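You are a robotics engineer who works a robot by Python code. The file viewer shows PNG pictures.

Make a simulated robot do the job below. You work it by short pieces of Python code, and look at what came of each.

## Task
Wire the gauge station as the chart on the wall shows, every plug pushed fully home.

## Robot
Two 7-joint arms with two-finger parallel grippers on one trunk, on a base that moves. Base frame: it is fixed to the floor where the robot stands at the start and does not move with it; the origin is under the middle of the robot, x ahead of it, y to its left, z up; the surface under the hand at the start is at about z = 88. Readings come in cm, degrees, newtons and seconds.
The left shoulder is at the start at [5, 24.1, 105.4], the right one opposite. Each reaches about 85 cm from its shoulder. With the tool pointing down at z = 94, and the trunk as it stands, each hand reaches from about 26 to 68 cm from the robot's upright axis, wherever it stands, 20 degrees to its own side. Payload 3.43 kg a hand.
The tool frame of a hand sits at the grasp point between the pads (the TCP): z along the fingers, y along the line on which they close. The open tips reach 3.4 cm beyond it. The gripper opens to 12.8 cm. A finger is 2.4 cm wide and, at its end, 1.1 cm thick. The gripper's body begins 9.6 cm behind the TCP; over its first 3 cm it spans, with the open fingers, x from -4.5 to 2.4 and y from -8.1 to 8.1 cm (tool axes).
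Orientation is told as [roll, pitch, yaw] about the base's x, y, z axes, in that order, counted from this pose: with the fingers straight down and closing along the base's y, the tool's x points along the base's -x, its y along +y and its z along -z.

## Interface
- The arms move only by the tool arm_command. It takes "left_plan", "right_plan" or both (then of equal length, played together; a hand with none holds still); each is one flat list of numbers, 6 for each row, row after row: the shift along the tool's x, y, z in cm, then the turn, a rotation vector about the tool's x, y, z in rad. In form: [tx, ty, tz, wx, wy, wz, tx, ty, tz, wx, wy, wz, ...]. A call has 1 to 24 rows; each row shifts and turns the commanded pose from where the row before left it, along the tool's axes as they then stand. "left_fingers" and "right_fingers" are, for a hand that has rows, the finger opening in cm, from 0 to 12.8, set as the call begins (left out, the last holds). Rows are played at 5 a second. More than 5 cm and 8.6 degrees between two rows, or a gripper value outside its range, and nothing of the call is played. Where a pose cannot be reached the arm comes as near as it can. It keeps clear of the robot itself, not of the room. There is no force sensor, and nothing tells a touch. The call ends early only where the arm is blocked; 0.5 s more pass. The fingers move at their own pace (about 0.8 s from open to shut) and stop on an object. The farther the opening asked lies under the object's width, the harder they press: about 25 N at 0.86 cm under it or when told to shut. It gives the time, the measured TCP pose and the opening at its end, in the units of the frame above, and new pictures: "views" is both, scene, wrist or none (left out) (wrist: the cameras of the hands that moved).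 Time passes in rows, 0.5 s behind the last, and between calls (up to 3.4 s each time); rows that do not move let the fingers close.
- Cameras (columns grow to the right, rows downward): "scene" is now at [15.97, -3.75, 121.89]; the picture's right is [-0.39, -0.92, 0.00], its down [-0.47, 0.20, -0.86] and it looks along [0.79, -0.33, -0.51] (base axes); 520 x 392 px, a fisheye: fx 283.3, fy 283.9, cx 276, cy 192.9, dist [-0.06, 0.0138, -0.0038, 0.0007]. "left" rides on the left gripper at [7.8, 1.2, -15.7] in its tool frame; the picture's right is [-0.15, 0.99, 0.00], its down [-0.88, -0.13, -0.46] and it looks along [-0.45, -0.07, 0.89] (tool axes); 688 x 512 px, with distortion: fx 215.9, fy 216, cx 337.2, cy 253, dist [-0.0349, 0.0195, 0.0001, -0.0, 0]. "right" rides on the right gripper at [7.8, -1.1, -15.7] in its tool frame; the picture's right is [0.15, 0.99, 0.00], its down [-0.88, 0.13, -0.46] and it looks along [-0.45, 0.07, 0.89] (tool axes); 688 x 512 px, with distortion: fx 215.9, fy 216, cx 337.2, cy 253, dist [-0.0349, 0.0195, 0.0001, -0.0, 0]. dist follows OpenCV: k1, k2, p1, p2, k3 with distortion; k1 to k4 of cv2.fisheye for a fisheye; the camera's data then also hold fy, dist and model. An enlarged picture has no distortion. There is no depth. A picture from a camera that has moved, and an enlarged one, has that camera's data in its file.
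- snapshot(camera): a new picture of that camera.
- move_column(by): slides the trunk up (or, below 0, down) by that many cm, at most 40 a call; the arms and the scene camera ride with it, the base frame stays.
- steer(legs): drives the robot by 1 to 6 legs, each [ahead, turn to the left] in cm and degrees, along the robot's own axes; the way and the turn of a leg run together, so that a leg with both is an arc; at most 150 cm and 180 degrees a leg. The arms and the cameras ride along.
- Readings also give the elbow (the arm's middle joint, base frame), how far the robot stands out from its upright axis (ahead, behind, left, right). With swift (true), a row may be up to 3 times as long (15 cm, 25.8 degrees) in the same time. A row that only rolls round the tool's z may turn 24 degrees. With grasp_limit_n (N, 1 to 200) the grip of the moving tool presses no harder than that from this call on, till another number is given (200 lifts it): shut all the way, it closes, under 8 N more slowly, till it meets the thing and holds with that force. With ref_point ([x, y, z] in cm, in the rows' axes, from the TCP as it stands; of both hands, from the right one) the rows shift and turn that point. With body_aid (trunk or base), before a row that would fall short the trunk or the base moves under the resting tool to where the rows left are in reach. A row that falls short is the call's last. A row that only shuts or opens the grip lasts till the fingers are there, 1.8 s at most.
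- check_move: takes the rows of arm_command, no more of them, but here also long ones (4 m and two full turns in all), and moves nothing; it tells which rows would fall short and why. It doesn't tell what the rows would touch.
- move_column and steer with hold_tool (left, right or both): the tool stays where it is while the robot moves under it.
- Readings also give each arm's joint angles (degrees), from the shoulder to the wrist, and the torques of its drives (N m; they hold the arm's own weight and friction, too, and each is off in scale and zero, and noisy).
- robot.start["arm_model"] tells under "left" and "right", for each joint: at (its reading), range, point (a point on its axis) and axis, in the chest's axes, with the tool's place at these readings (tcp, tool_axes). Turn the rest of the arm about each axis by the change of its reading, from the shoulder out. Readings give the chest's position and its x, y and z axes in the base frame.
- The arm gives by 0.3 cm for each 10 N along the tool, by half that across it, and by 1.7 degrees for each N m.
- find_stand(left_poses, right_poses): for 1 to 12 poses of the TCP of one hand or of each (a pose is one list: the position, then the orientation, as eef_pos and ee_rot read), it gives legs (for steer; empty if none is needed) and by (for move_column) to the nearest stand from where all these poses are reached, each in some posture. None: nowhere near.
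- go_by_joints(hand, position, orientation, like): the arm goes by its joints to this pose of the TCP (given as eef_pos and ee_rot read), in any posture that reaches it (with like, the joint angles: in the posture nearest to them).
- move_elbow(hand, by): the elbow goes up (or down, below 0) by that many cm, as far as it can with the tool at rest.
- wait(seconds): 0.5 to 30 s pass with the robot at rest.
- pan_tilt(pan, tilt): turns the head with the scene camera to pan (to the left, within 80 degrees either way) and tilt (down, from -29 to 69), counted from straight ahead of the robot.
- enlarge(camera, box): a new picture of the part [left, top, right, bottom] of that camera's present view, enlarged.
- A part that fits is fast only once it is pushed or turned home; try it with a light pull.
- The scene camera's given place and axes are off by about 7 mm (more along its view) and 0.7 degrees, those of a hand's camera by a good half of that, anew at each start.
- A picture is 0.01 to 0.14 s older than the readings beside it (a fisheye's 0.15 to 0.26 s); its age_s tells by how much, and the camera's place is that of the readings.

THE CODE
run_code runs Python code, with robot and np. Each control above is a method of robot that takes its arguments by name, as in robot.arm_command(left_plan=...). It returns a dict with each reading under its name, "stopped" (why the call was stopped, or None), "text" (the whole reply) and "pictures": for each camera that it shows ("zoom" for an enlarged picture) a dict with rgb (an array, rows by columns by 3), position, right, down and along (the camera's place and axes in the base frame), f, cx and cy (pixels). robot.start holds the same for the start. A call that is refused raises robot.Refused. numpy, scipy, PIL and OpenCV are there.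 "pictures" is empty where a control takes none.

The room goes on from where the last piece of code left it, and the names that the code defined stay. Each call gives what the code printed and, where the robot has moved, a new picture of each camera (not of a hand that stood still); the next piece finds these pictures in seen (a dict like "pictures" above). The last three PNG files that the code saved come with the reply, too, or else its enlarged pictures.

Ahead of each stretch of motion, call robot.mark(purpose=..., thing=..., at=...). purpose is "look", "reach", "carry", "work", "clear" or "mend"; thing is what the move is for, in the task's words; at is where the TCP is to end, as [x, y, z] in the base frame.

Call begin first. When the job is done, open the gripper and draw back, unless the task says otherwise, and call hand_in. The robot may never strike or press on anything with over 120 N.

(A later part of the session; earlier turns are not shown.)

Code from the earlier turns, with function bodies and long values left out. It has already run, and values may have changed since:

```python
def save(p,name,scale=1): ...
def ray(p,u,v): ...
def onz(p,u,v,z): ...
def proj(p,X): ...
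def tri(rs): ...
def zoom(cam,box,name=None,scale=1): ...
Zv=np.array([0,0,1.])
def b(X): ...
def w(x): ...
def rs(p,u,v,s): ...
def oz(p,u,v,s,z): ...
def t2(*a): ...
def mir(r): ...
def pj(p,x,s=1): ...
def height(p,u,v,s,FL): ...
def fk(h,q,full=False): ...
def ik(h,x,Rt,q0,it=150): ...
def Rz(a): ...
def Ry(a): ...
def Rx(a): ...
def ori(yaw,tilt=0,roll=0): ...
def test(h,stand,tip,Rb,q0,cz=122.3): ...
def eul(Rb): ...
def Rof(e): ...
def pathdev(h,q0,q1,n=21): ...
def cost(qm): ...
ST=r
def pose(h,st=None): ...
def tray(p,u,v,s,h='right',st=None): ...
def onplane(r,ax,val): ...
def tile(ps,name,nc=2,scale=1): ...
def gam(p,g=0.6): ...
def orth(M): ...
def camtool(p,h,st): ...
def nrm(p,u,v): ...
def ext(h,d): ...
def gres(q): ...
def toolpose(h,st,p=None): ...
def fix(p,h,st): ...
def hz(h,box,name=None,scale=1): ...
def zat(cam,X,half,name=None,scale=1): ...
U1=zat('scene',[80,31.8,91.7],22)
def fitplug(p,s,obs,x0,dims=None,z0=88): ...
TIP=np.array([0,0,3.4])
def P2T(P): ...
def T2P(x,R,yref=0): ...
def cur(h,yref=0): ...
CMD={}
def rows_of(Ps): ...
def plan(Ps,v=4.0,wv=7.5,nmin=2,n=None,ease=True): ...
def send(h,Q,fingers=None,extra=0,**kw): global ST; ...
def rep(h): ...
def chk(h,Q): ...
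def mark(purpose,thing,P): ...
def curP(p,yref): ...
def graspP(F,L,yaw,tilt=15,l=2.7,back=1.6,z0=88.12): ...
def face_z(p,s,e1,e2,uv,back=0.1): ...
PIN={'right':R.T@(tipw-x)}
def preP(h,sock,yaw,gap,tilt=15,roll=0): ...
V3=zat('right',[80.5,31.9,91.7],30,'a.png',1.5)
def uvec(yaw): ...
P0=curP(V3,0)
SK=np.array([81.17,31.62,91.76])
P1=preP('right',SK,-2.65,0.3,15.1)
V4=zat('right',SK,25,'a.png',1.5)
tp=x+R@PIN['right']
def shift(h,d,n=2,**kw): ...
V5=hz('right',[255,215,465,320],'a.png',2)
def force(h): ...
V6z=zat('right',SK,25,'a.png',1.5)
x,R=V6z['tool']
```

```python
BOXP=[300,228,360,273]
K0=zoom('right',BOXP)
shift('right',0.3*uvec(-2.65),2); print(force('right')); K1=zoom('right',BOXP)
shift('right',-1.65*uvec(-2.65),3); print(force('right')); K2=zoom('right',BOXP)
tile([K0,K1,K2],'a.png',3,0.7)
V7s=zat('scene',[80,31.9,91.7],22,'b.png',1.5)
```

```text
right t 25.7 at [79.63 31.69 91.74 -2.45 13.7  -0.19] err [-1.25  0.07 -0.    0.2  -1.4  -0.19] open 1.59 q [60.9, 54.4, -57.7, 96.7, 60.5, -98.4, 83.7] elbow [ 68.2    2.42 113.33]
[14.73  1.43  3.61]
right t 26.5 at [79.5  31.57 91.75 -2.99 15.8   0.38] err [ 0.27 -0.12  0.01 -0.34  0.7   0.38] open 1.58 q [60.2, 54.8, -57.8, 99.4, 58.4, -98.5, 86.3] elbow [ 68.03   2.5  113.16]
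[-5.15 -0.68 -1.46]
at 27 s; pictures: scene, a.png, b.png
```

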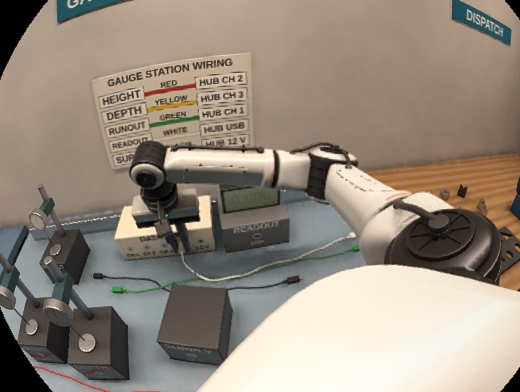

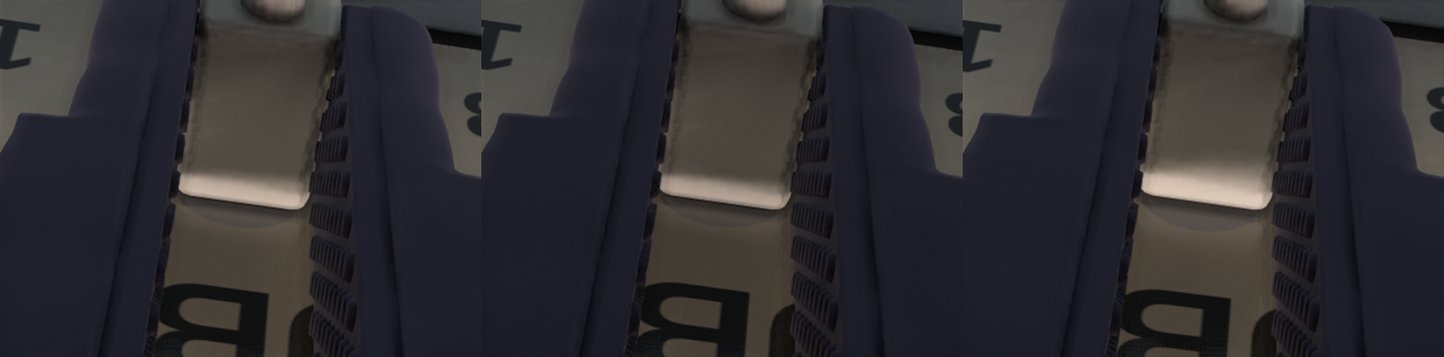

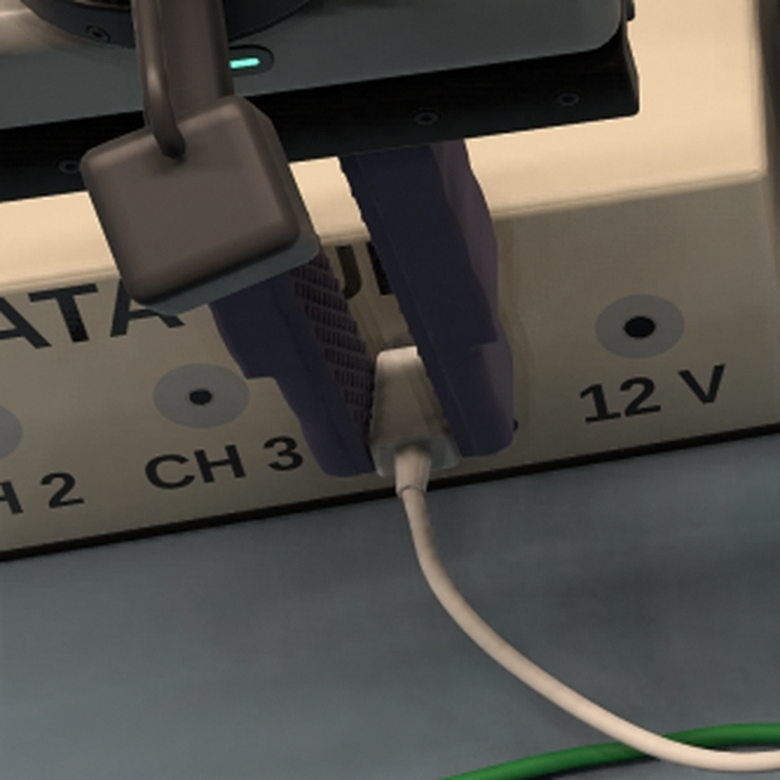

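```python
W1=zat('right',[75,53,88.5],45,'a.png',1.5)
W1f=fix(robot.snapshot(camera='right')['pictures']['right'],'right',ST)
W1s=zat('scene',[76,56,88.5],20,'b.png',1.5)
```

```text
at 27 s; pictures: a.png, b.png
```

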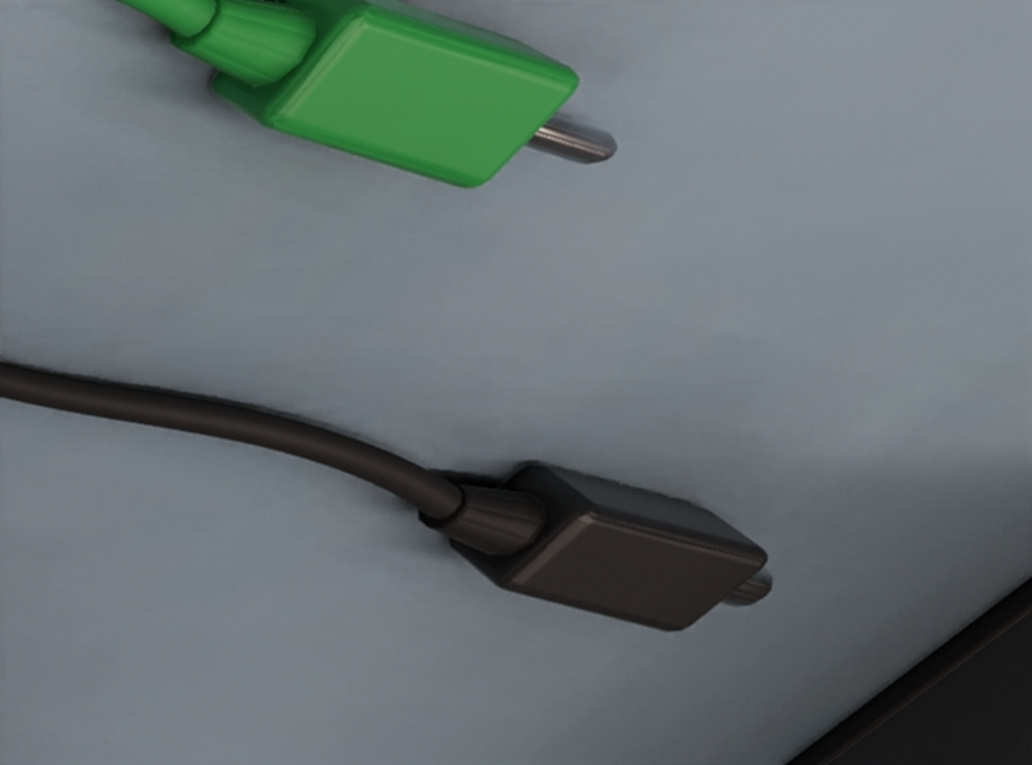

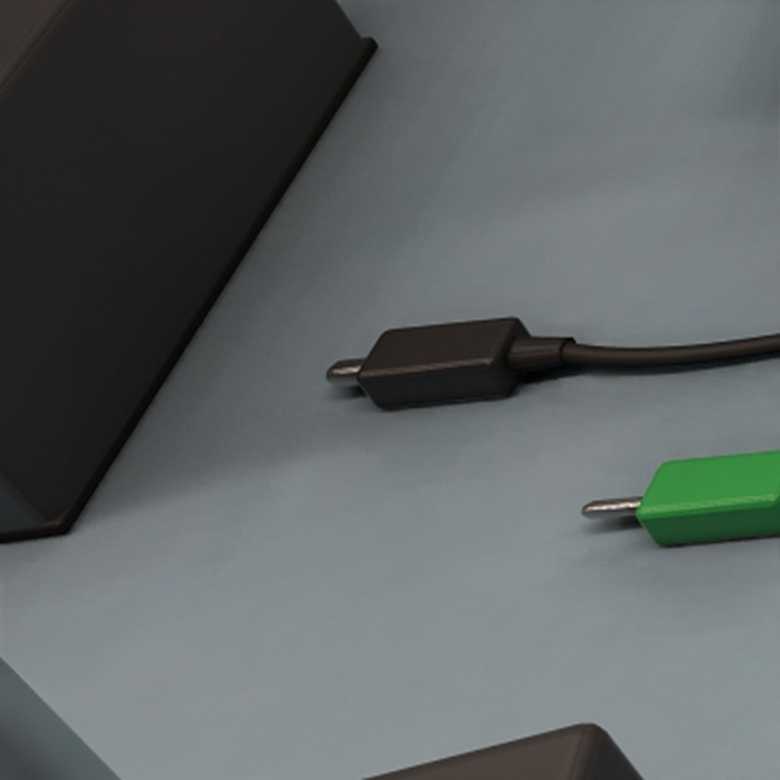

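```python
print(fitplug(W1,1.5,[(-1,-1,1,(501,587)),(-1,1,1,(589,512)),(1,-1,1,(681,633)),(1,1,1,(770,553)),(-1,1,0,(530,459)),(-1,-1,0,(450,543)),('pin',(771,594)),('rel',(440,500))],[76,56,90,2.7,1.2,1.1,1]))
print(fitplug(W1s,1.5,[(-1,-1,1,(518,315)),(-1,1,1,(498,360)),(1,-1,1,(384,329)),(1,1,1,(359,375)),(-1,1,0,(512,396)),(1,1,0,(381,410)),('pin',(327,375)),('rel',(570,351))],[76,56,90,2.7,1.2,1.1,1]))
print(fitplug(W1,1.5,[(-1,-1,1,(264,123)),(-1,1,1,(363,4)),(1,-1,1,(476,190)),(1,1,1,(583,76)),(-1,-1,0,(211,84)),('pin',(616,150))],[76,56,90,2.7,1.2,1.1,1]))
```

```text
(array([76.98, 55.6 , 81.86,  2.65,  1.17,  1.  ,  1.2 ]), np.float64(6.2))
(array([75.72, 55.53, 82.82,  2.64,  1.12,  1.13,  1.1 ]), np.float64(4.8))
(array([71.94, 49.03, 81.12,  2.63,  1.2 ,  0.97,  1.52]), np.float64(2.9))
at 27 s; pictures: none, as the robot has not moved
```

```python
def release(h,thing,yaw,op=2.6,back=0.3):
    P=CMD[h].copy(); P1=P+np.r_[back*uvec(yaw),0,0,0]; mark('clear',thing,P1)
    send(h,np.array([P,P1,P1,P1]),fingers=op)
G=graspP(76.9,55.6,82); PG=G+np.array([0,0,3.5,0,0,0])
P=CMD['right']
Q=plan([P,P+np.array([-0.6,0.1,3.2,0,0,0]),[76.5,42,97.5,40,15,0],[76.6,53,95,77,15,0],PG],v=4,wv=8); chk('right',Q)
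release('right','white cable plug in hub USB',-2.65,2.8)
P=CMD['right']
Q=plan([P,P+np.array([-0.6,0.1,3.2,0,0,0]),[76.5,42,97.5,40,15,0],[76.6,53,95,77,15,0],PG],v=4,wv=8)
mark('reach','black cable plug',G); send('right',Q)
X1=zat('right',[76.9,55.6,88.5],35,'a.png',1.5)
X1s=zat('scene',[80,31.9,91.7],22,'b.png',1.5)
```

```text
14 rows: every row is in reach
right t 27.3 at [79.43 31.64 91.6  -2.52 15.5   0.29] err [-0.11 -0.04 -0.14  0.13  0.4   0.29] open 2.81 q [60.3, 54.7, -57.7, 99.1, 58.9, -98.4, 85.7] elbow [ 68.04   2.29 113.21]
right t 30.5 at [76.66 55.41 91.96 82.15 14.9  -0.19] err [-0.21  0.06  0.05  0.15 -0.1  -0.19] open 2.81 q [74.5, 21.8, -62.8, 52.4, 67.8, -82.5, -9.3] elbow [ 64.96  20.85 115.03]
at 30 s; pictures: scene, right, a.png, b.png
```

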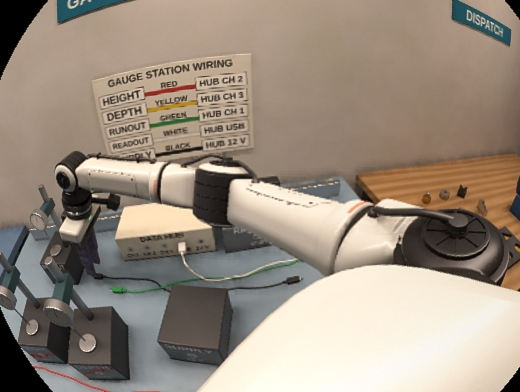

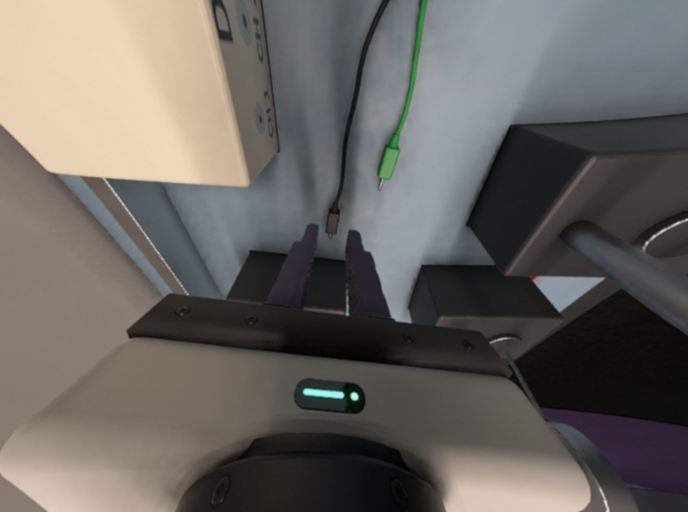

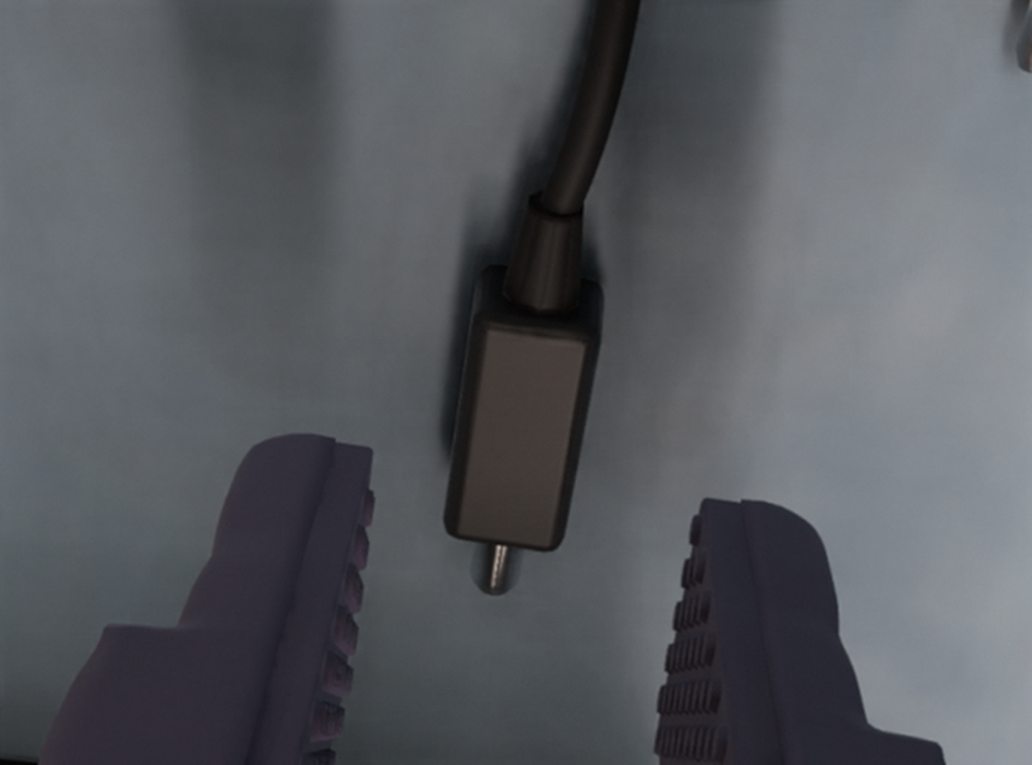

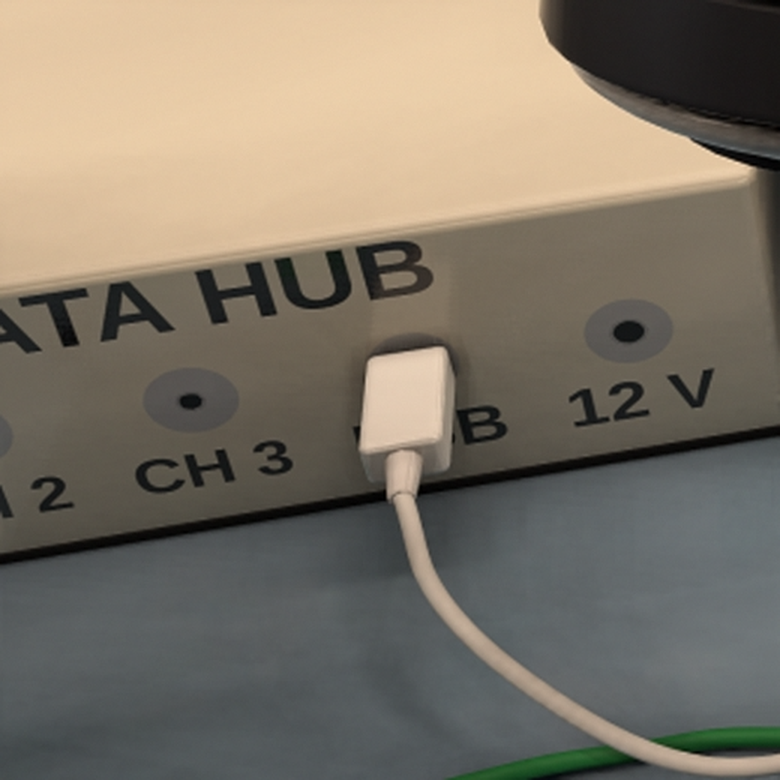

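```python
ob=[(1,-1,1,(442,536)),(1,1,1,(562,553)),(-1,-1,1,(474,319)),(-1,1,1,(599,334)),(-1,-1,0,(484,264)),(-1,1,0,(604,281)),('pin',(493,585)),('rel',(557,207))]
q,e=fitplug(X1,1.5,ob,[76.9,55.6,82,2.7,1.2,1,1]); print(q,e)
P0=curP(X1,90); G=graspP(q[0],q[1],q[2],l=q[3]); print(P0,G)
def grasp(h,P0,G):
    mid=G.copy(); mid[2]+=1.5
    send(h,plan([P0,mid,G],v=1.8)); send(h,[G,G],fingers=0)
if e<5 and abs(q[2]-82)<4:
    grasp('right',P0,G)
    X2=zoom('right',[290,205,376,269]); X2=fix(X2,'right',ST); save(X2,'a.png',1.5)
```

```text
[76.86 55.87 81.97  2.65  1.22  1.02  0.94] 2.5
[76.66 55.5  91.99 82.1  14.84 -0.19] [76.82 55.59 88.42 81.97 15.    0.  ]
right t 31.6 at [76.87 55.36 88.34 82.02 15.4  -0.29] err [ 0.05 -0.23 -0.08  0.05  0.4  -0.29] open 2.81 q [71.1, 21.5, -62.9, 51.0, 66.5, -78.3, -10.5] elbow [ 64.55  20.31 113.29]
right t 32.4 at [76.84 55.39 88.35 82.03 15.5   0.1 ] err [ 0.02 -0.2  -0.06  0.06  0.5   0.1 ] open 1.19 q [71.1, 21.4, -62.8, 50.7, 66.7, -78.4, -10.7] elbow [ 64.84  20.26 113.14]
at 32 s; pictures: scene, right, a.png
```

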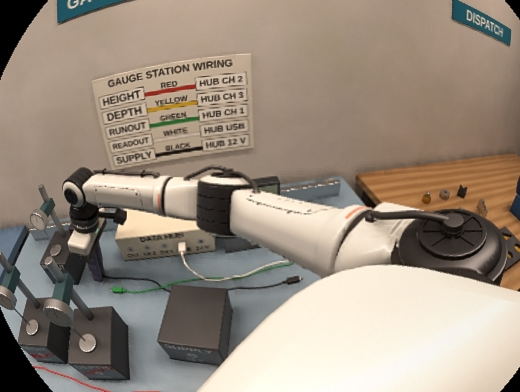

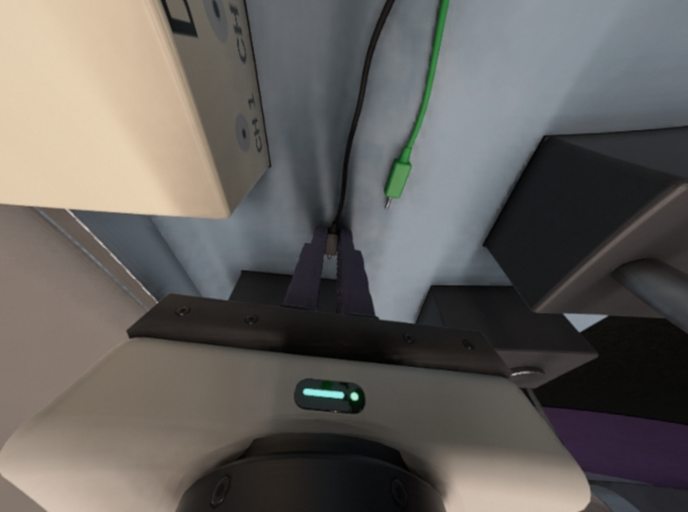

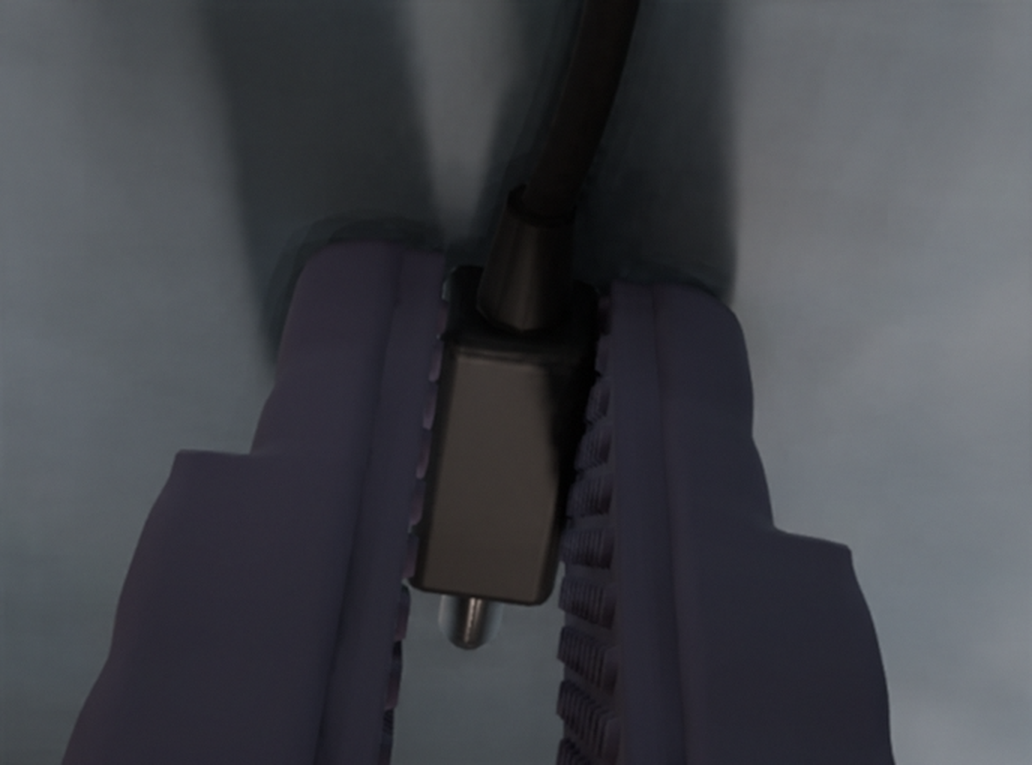

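```python
GB=[290,205,376,269]
def setpin(h,p,uv,s=1.5,z=88.51):
    x,R=p['tool']; PIN[h]=R.T@(oz(p,*uv,s,z)-x); TILT[h]=curP(p,0)[4]; print('pin in tool',PIN[h],'tilt',TILT[h])
TILT={}
ob=[(1,-1,1,(409,587)),(1,1,1,(549,607)),(-1,-1,1,(447,340)),(-1,1,1,(592,358)),(-1,-1,0,(455,264)),('pin',(465,641)),('rel',(545,208))]
print(fitplug(X2,1.5,ob,[76.9,55.6,82,2.7,1.2,1,1]),curP(X2,90))
setpin('right',X2,(465,641))
HY=-2.65; hv=np.array([-np.sin(np.radians(HY)),np.cos(np.radians(HY)),0])
HUB={n:np.array([81.17,31.62,91.77])+hv*4.57*k for n,k in dict(V12=-1,USB=0,CH3=1,CH2=2,CH1=3).items()}
P0=curP(X2,90); P1=preP('right',HUB['V12'],HY,0.8,TILT['right']); print(P1)
Q=plan([P0,[76.8,54.8,91.5,78,15,0],[76,46,98,38,15,0],[76,35,98.5,5,15,0],[76.6,28,95.5,HY,15,0],P1],v=3.5,wv=8); chk('right',Q)
mark('carry','black cable plug to hub 12 V',P1); send('right',Q)
X3=fix(zoom('right',GB),'right',ST); save(gam(X3,.7),'a.png',1.5)
X3w=hz('right',[255,215,465,320],'b.png',2)
```

```text
(array([76.96, 55.87, 81.84,  2.66,  1.16,  0.98,  1.01]), np.float64(3.3)) [76.92 55.52 88.38 81.98 15.5   0.03]
pin in tool [-2.6  -0.02  3.98] tilt 15.501766290507343
[77.5  27.23 91.64 -2.65 15.5   0.  ]
15 rows: every row is in reach
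right t 36.0 at [77.18 27.03 91.66 -2.33 15.3  -0.1 ] err [-0.32 -0.21  0.02  0.32 -0.2  -0.1 ] open 1.19 q [59.3, 64.3, -60.3, 109.8, 63.1, -95.9, 89.6] elbow [ 67.62  -2.45 115.08]
at 36 s; pictures: scene, right, a.png, b.png
```

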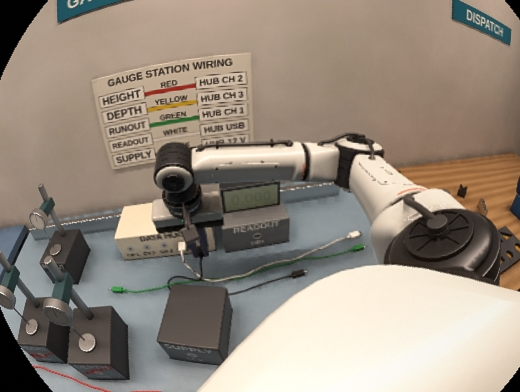

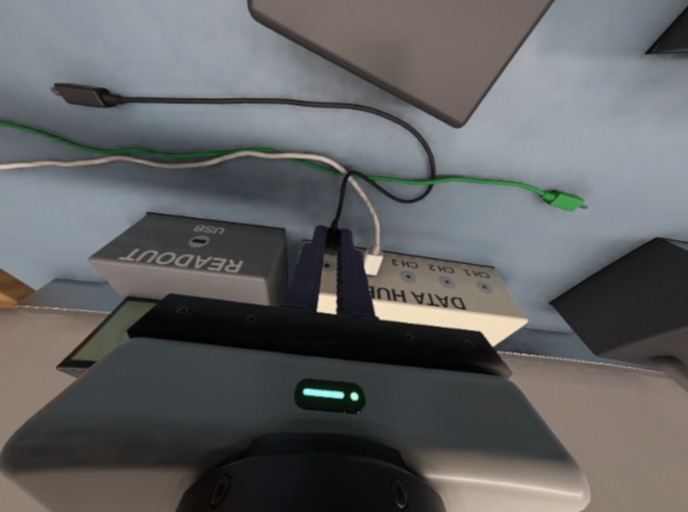

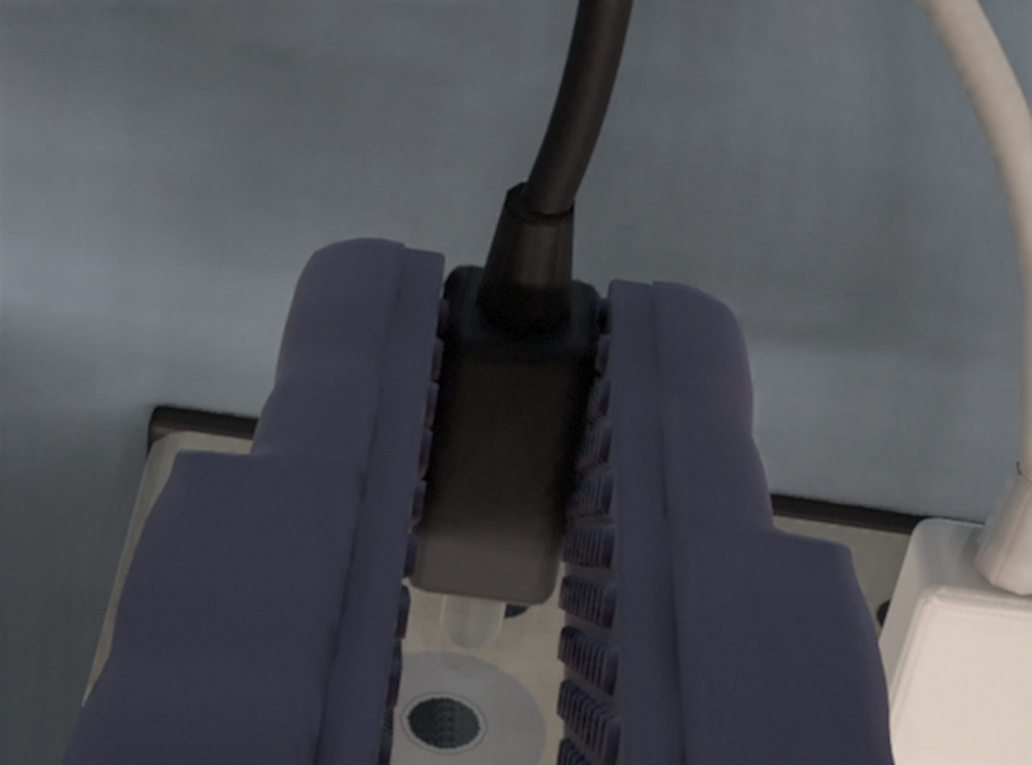

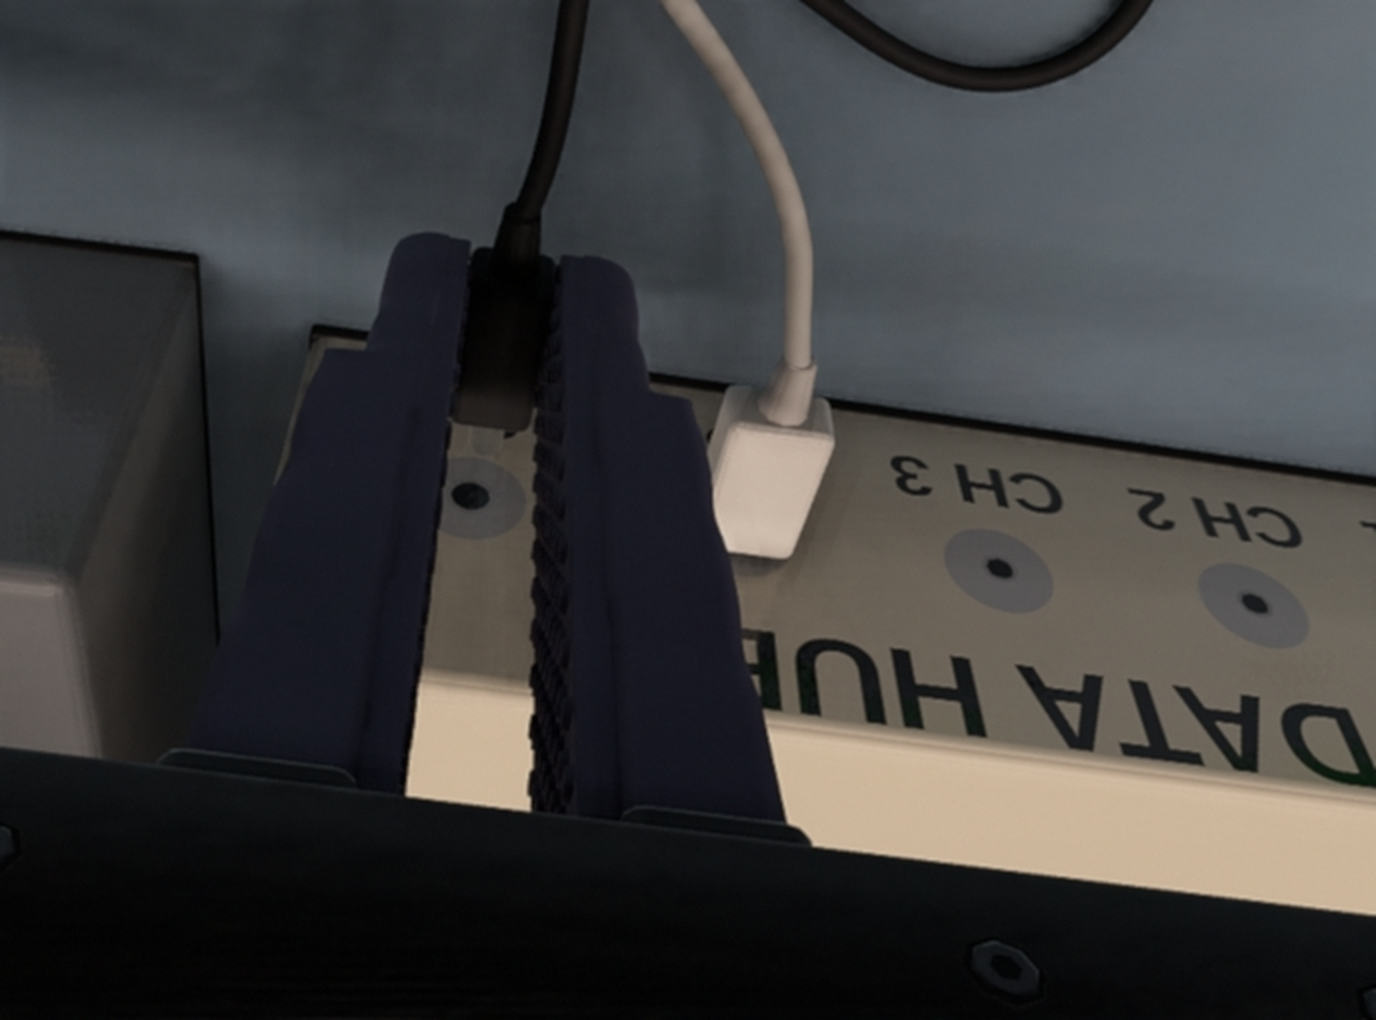

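```python
def zfromspacing(p,s,a,c,n,sp=4.573):
    d1=np.linalg.norm(oz(p,*a,s,91.6)-oz(p,*c,s,91.6))/n; d2=np.linalg.norm(oz(p,*a,s,92.0)-oz(p,*c,s,92.0))/n
    return 91.6+0.4*(sp-d1)/(d2-d1)
print(zfromspacing(X3w,2,(470,496),(1255,603),3),face_z(X3w,2,(312,323),(1375,476),(470,496)))
def aim(h,p,uv,yaw,s=1.5,z=91.77):
    x,R=p['tool']; tp=x+R@PIN[h]; S=oz(p,*uv,s,z); d=S-tp; u=uvec(yaw)
    print('socket',S,'pin',tp,'gap %.2f lat %.2f dz %.2f'%(d@u,d@np.array([-u[1],u[0],0]),d[2]),'pose',curP(p,0)); return S
S=aim('right',X3,(444,722),HY)
P1=preP('right',S,HY,0.2,TILT['right'])
mark('work','black cable plug into hub 12 V',preP('right',S,HY,-1,TILT['right']))
send('right',plan([curP(X3,0),P1],nmin=2))
PB=[304,232,354,269]
X4=fix(zoom('right',PB),'right',ST); save(gam(X4,.7),'a.png',1.5)
def pred(h,p,yaw,gap): 
    x,R=p['tool']; tp=x+R@PIN[h]; print('pin px',pj(p,tp,1.5),'arrives',pj(p,tp+gap*uvec(yaw),1.5))
pred('right',X4,HY,0.2)
```

```text
91.80145387386055 [81.06 26.87 91.78]
socket [81.06 26.88 91.77] pin [79.95 26.99 91.83] gap 1.11 lat -0.06 dz -0.06 pose [77.29 27.12 91.71 -2.39 15.25 -0.14]
right t 36.8 at [78.31 27.02 91.76 -2.98 15.8  -0.29] err [ 0.11 -0.01  0.12 -0.33  0.3  -0.29] open 1.19 q [59.4, 64.0, -60.8, 107.9, 62.2, -95.2, 88.8] elbow [ 67.44  -2.35 115.7 ]
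pin px [[510.62 549.83]] arrives [[506.22 577.35]]
at 37 s; pictures: scene, right, a.png
```

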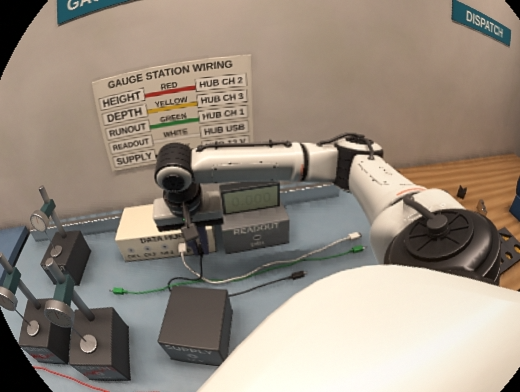

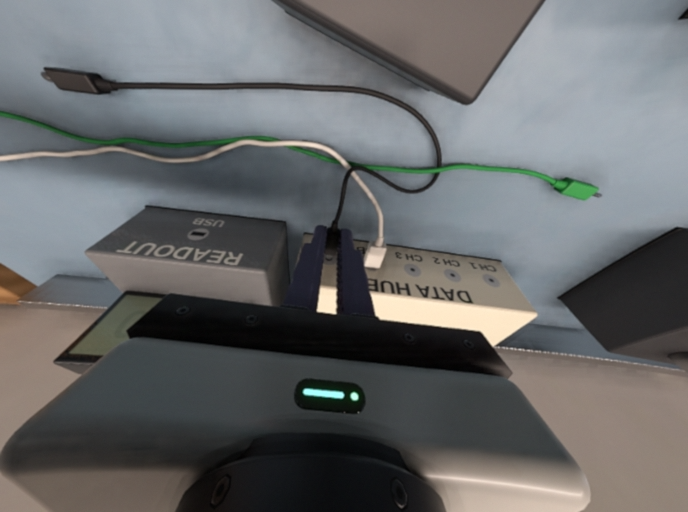

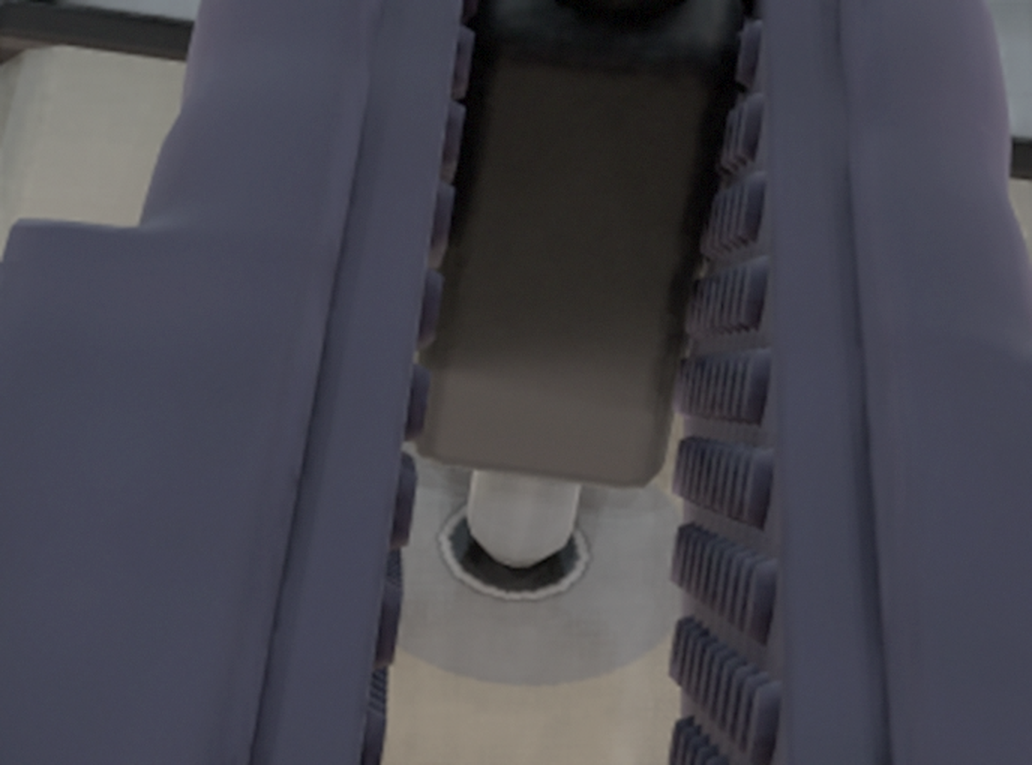

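```python
def push(h,yaw,d,dz=0,lat=0,n=5):
    P=CMD[h].copy(); u=uvec(yaw); v=np.array([-u[1],u[0],0])
    Q=[P]+[P+np.r_[u*d*t+v*lat+Zv*dz,0,0,0] for t in (np.array([0.08,0.28,0.52,0.78,1.0]) if n==5 else np.linspace(0,1,n+1)[1:])]
    send(h,np.array(Q)); print('force',force(h))
push('right',HY,2.3,dz=-0.06,lat=-0.02)
X5=fix(zoom('right',PB),'right',ST); save(gam(X5,.7),'a.png',1.5)
X5s=zat('scene',[80,29,91.7],22,'b.png',1.5)
```

```text
right t 38.2 at [79.69 26.81 91.8  -2.48 14.5  -0.68] err [-0.8  -0.1   0.22  0.17 -1.   -0.68] open 1.19 q [59.9, 63.6, -60.3, 103.4, 63.6, -94.5, 84.3] elbow [ 67.63  -1.88 115.9 ]
force [13.19  2.85  3.32]
at 38 s; pictures: scene, right, a.png, b.png
```

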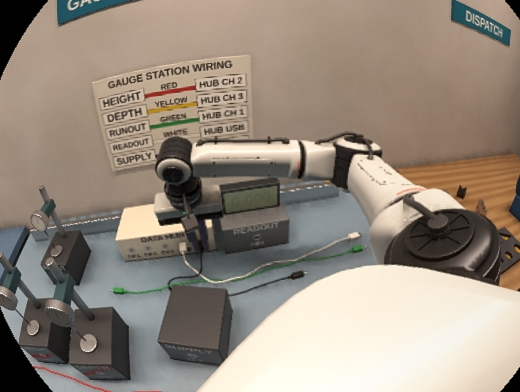

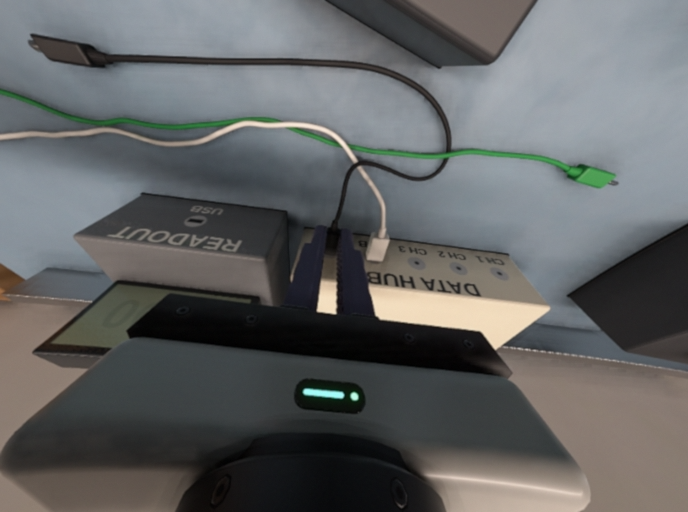

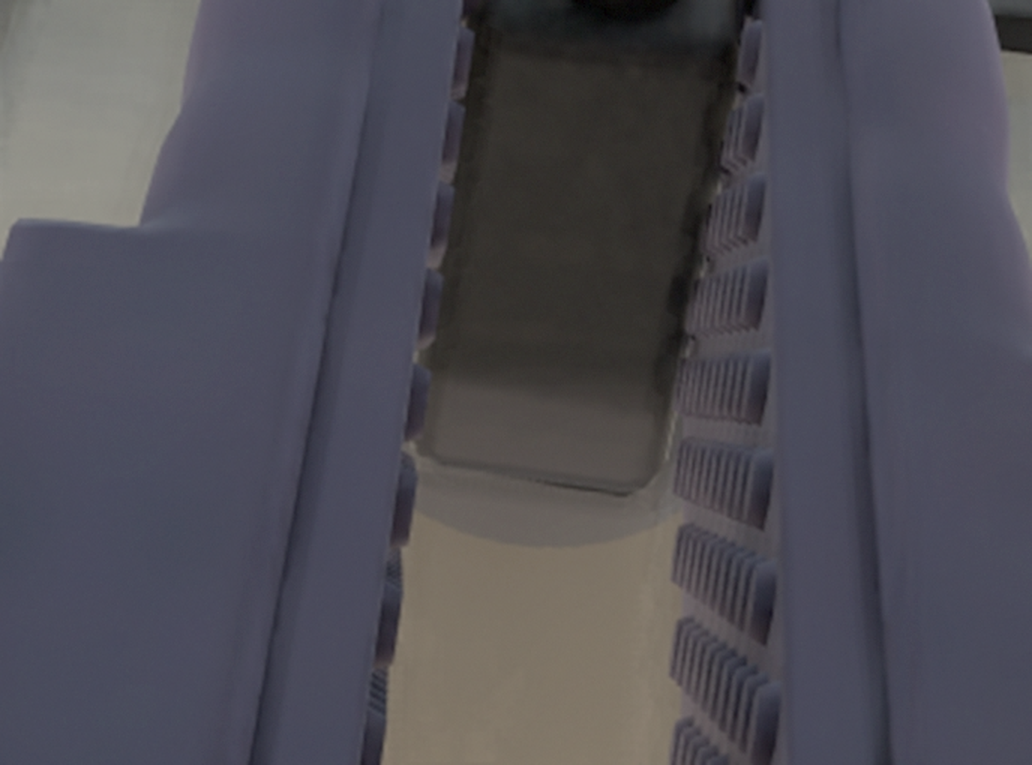

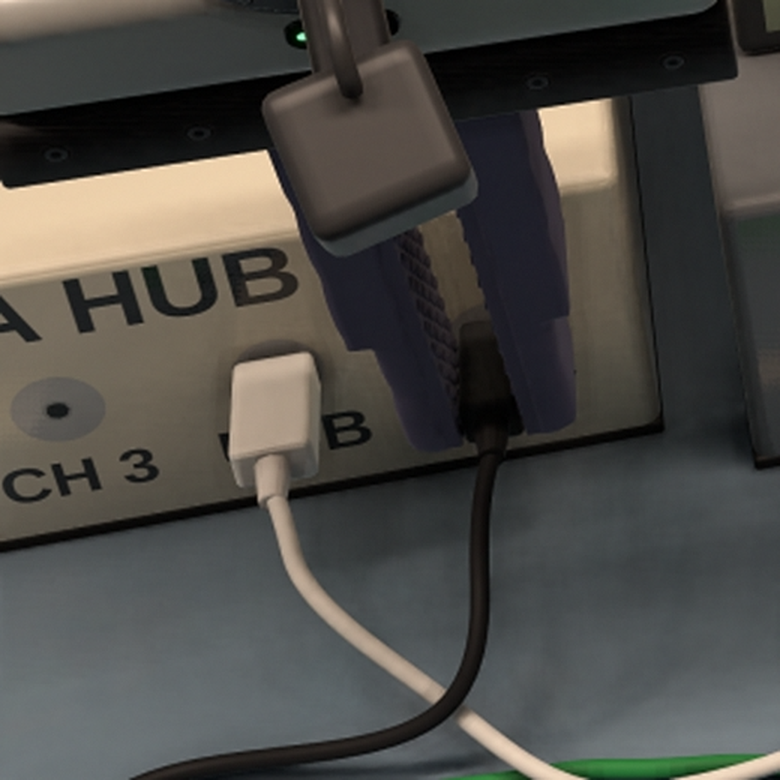

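```python
print(oz(X5s,58,410,1.5,91.8),oz(X1s,191,401,1.5,91.8),oz(X5s,663,431,1.5,88),oz(U1,690,383,1.3,88))
def pull(h,yaw,target=-3.0,k=12.0):
    f=force(h)@uvec(yaw); shift(h,-(f-target)/k*uvec(yaw),2); print('force',force(h))
pull('right',HY)
X6=fix(zoom('right',PB),'right',ST); tile([gam(X5,.7),gam(X6,.7)],'a.png',2)
X6s=zat('scene',[80,29,91.7],22,'b.png',1.5)
print(oz(X6s,663,431,1.5,88))
X6g=zat('scene',[73,-9,88.5],22,'c.png',1.5)
```

```text
[80.67 36.1  91.8 ] [80.45 36.2  91.8 ] [80.47 23.64 88.  ] [79.73 23.92 88.  ]
right t 38.9 at [79.62 26.96 91.67 -3.26 16.1  -0.19] err [ 0.46 -0.01  0.1  -0.61  0.6  -0.19] open 1.18 q [59.3, 64.0, -60.3, 105.8, 61.7, -94.4, 86.8] elbow [ 67.45  -2.32 115.33]
force [-3.32  1.82 -0.99]
[80.52 23.92 88.  ]
at 39 s; pictures: scene, a.png, b.png, c.png
```

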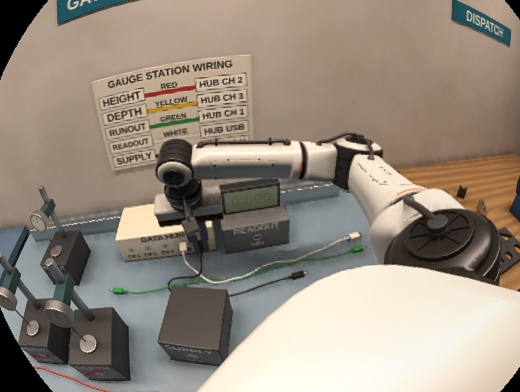

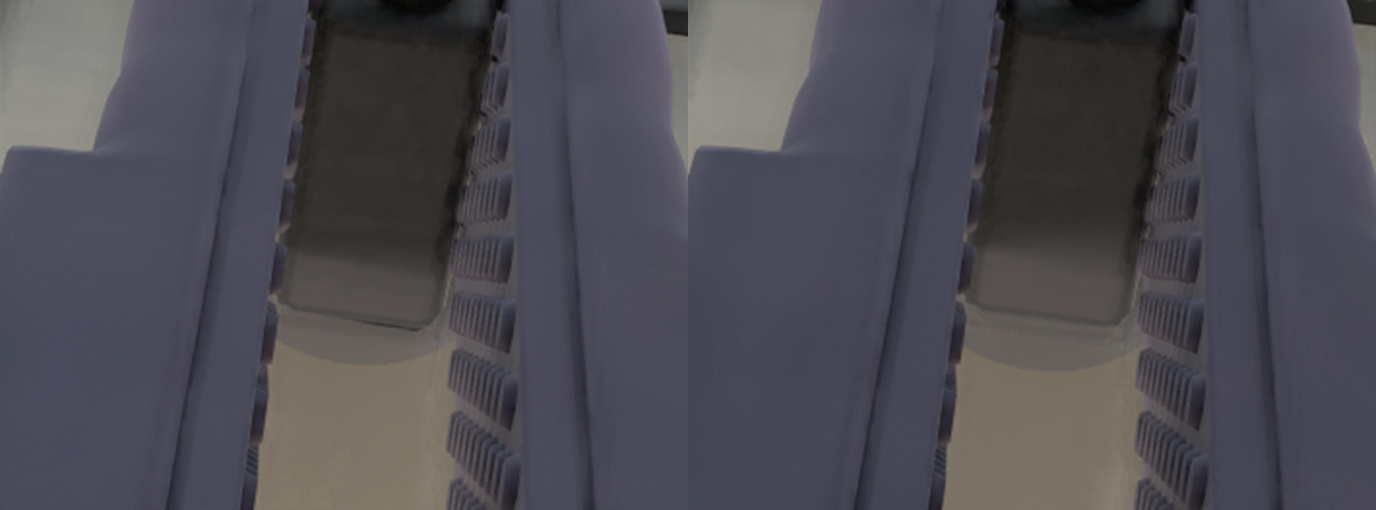

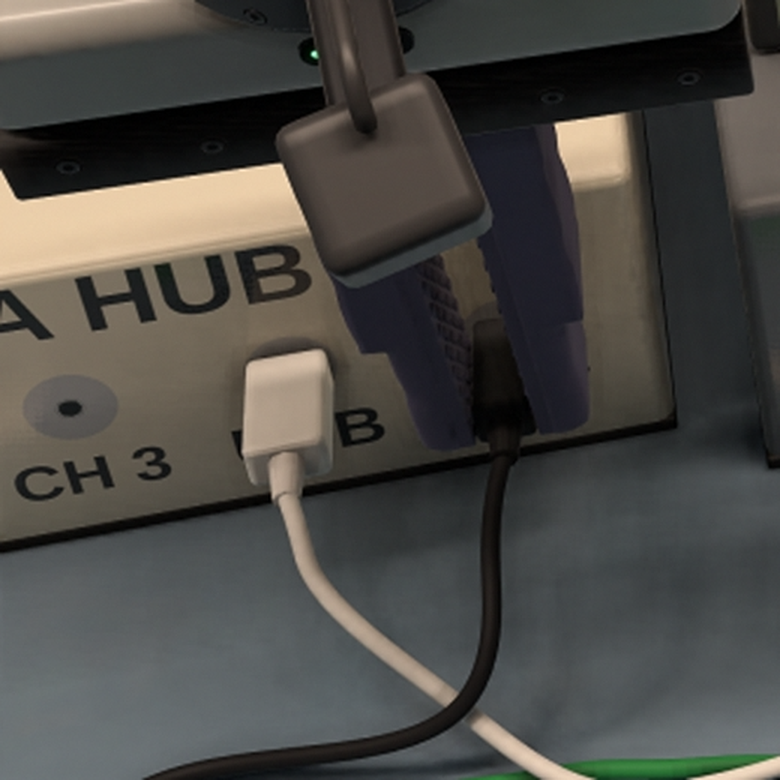

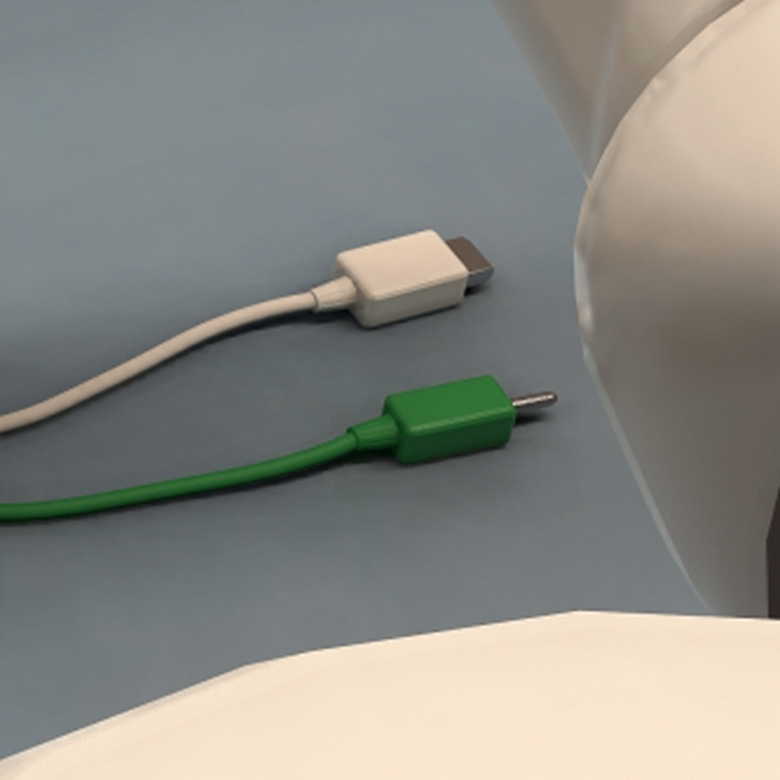

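```python
release('right','black cable plug in hub 12 V',HY,2.5,0.3)
G=graspP(71.9,-9.8,-91.4); PG=G+np.array([0,0,3.5,0,0,0]); P=CMD['right']
Q=plan([P,P+np.array([-0.7,0,3.2,0,0,0]),[74,14,98,-35,15,0],[72,-5,95.5,-82,15,0],PG],v=4,wv=8); chk('right',Q)
mark('reach','green cable plug',G); send('right',Q)
Y3=zat('right',[71.9,-9.8,88.5],35,'a.png',1.5)
Y3s=zat('scene',[80,29,91.7],22,'b.png',1.5)
```

```text
right t 39.7 at [79.77 26.98 91.57 -3.13 15.8  -0.1 ] err [ 0.32  0.02 -0.01 -0.48  0.3  -0.1 ] open 2.47 q [59.2, 63.9, -60.3, 105.2, 62.1, -94.1, 86.5] elbow [ 67.6   -2.51 115.37]
14 rows: every row is in reach
right t 43.0 at [ 71.75  -9.53  91.91 -91.65  14.9    0.19] err [-0.16  0.02 -0.   -0.25 -0.1   0.19] open 2.47 q [55.6, 119.9, -78.9, 117.9, 85.8, -76.5, 140.8] elbow [ 51.4  -20.78 130.02]
at 43 s; pictures: scene, right, a.png, b.png
```

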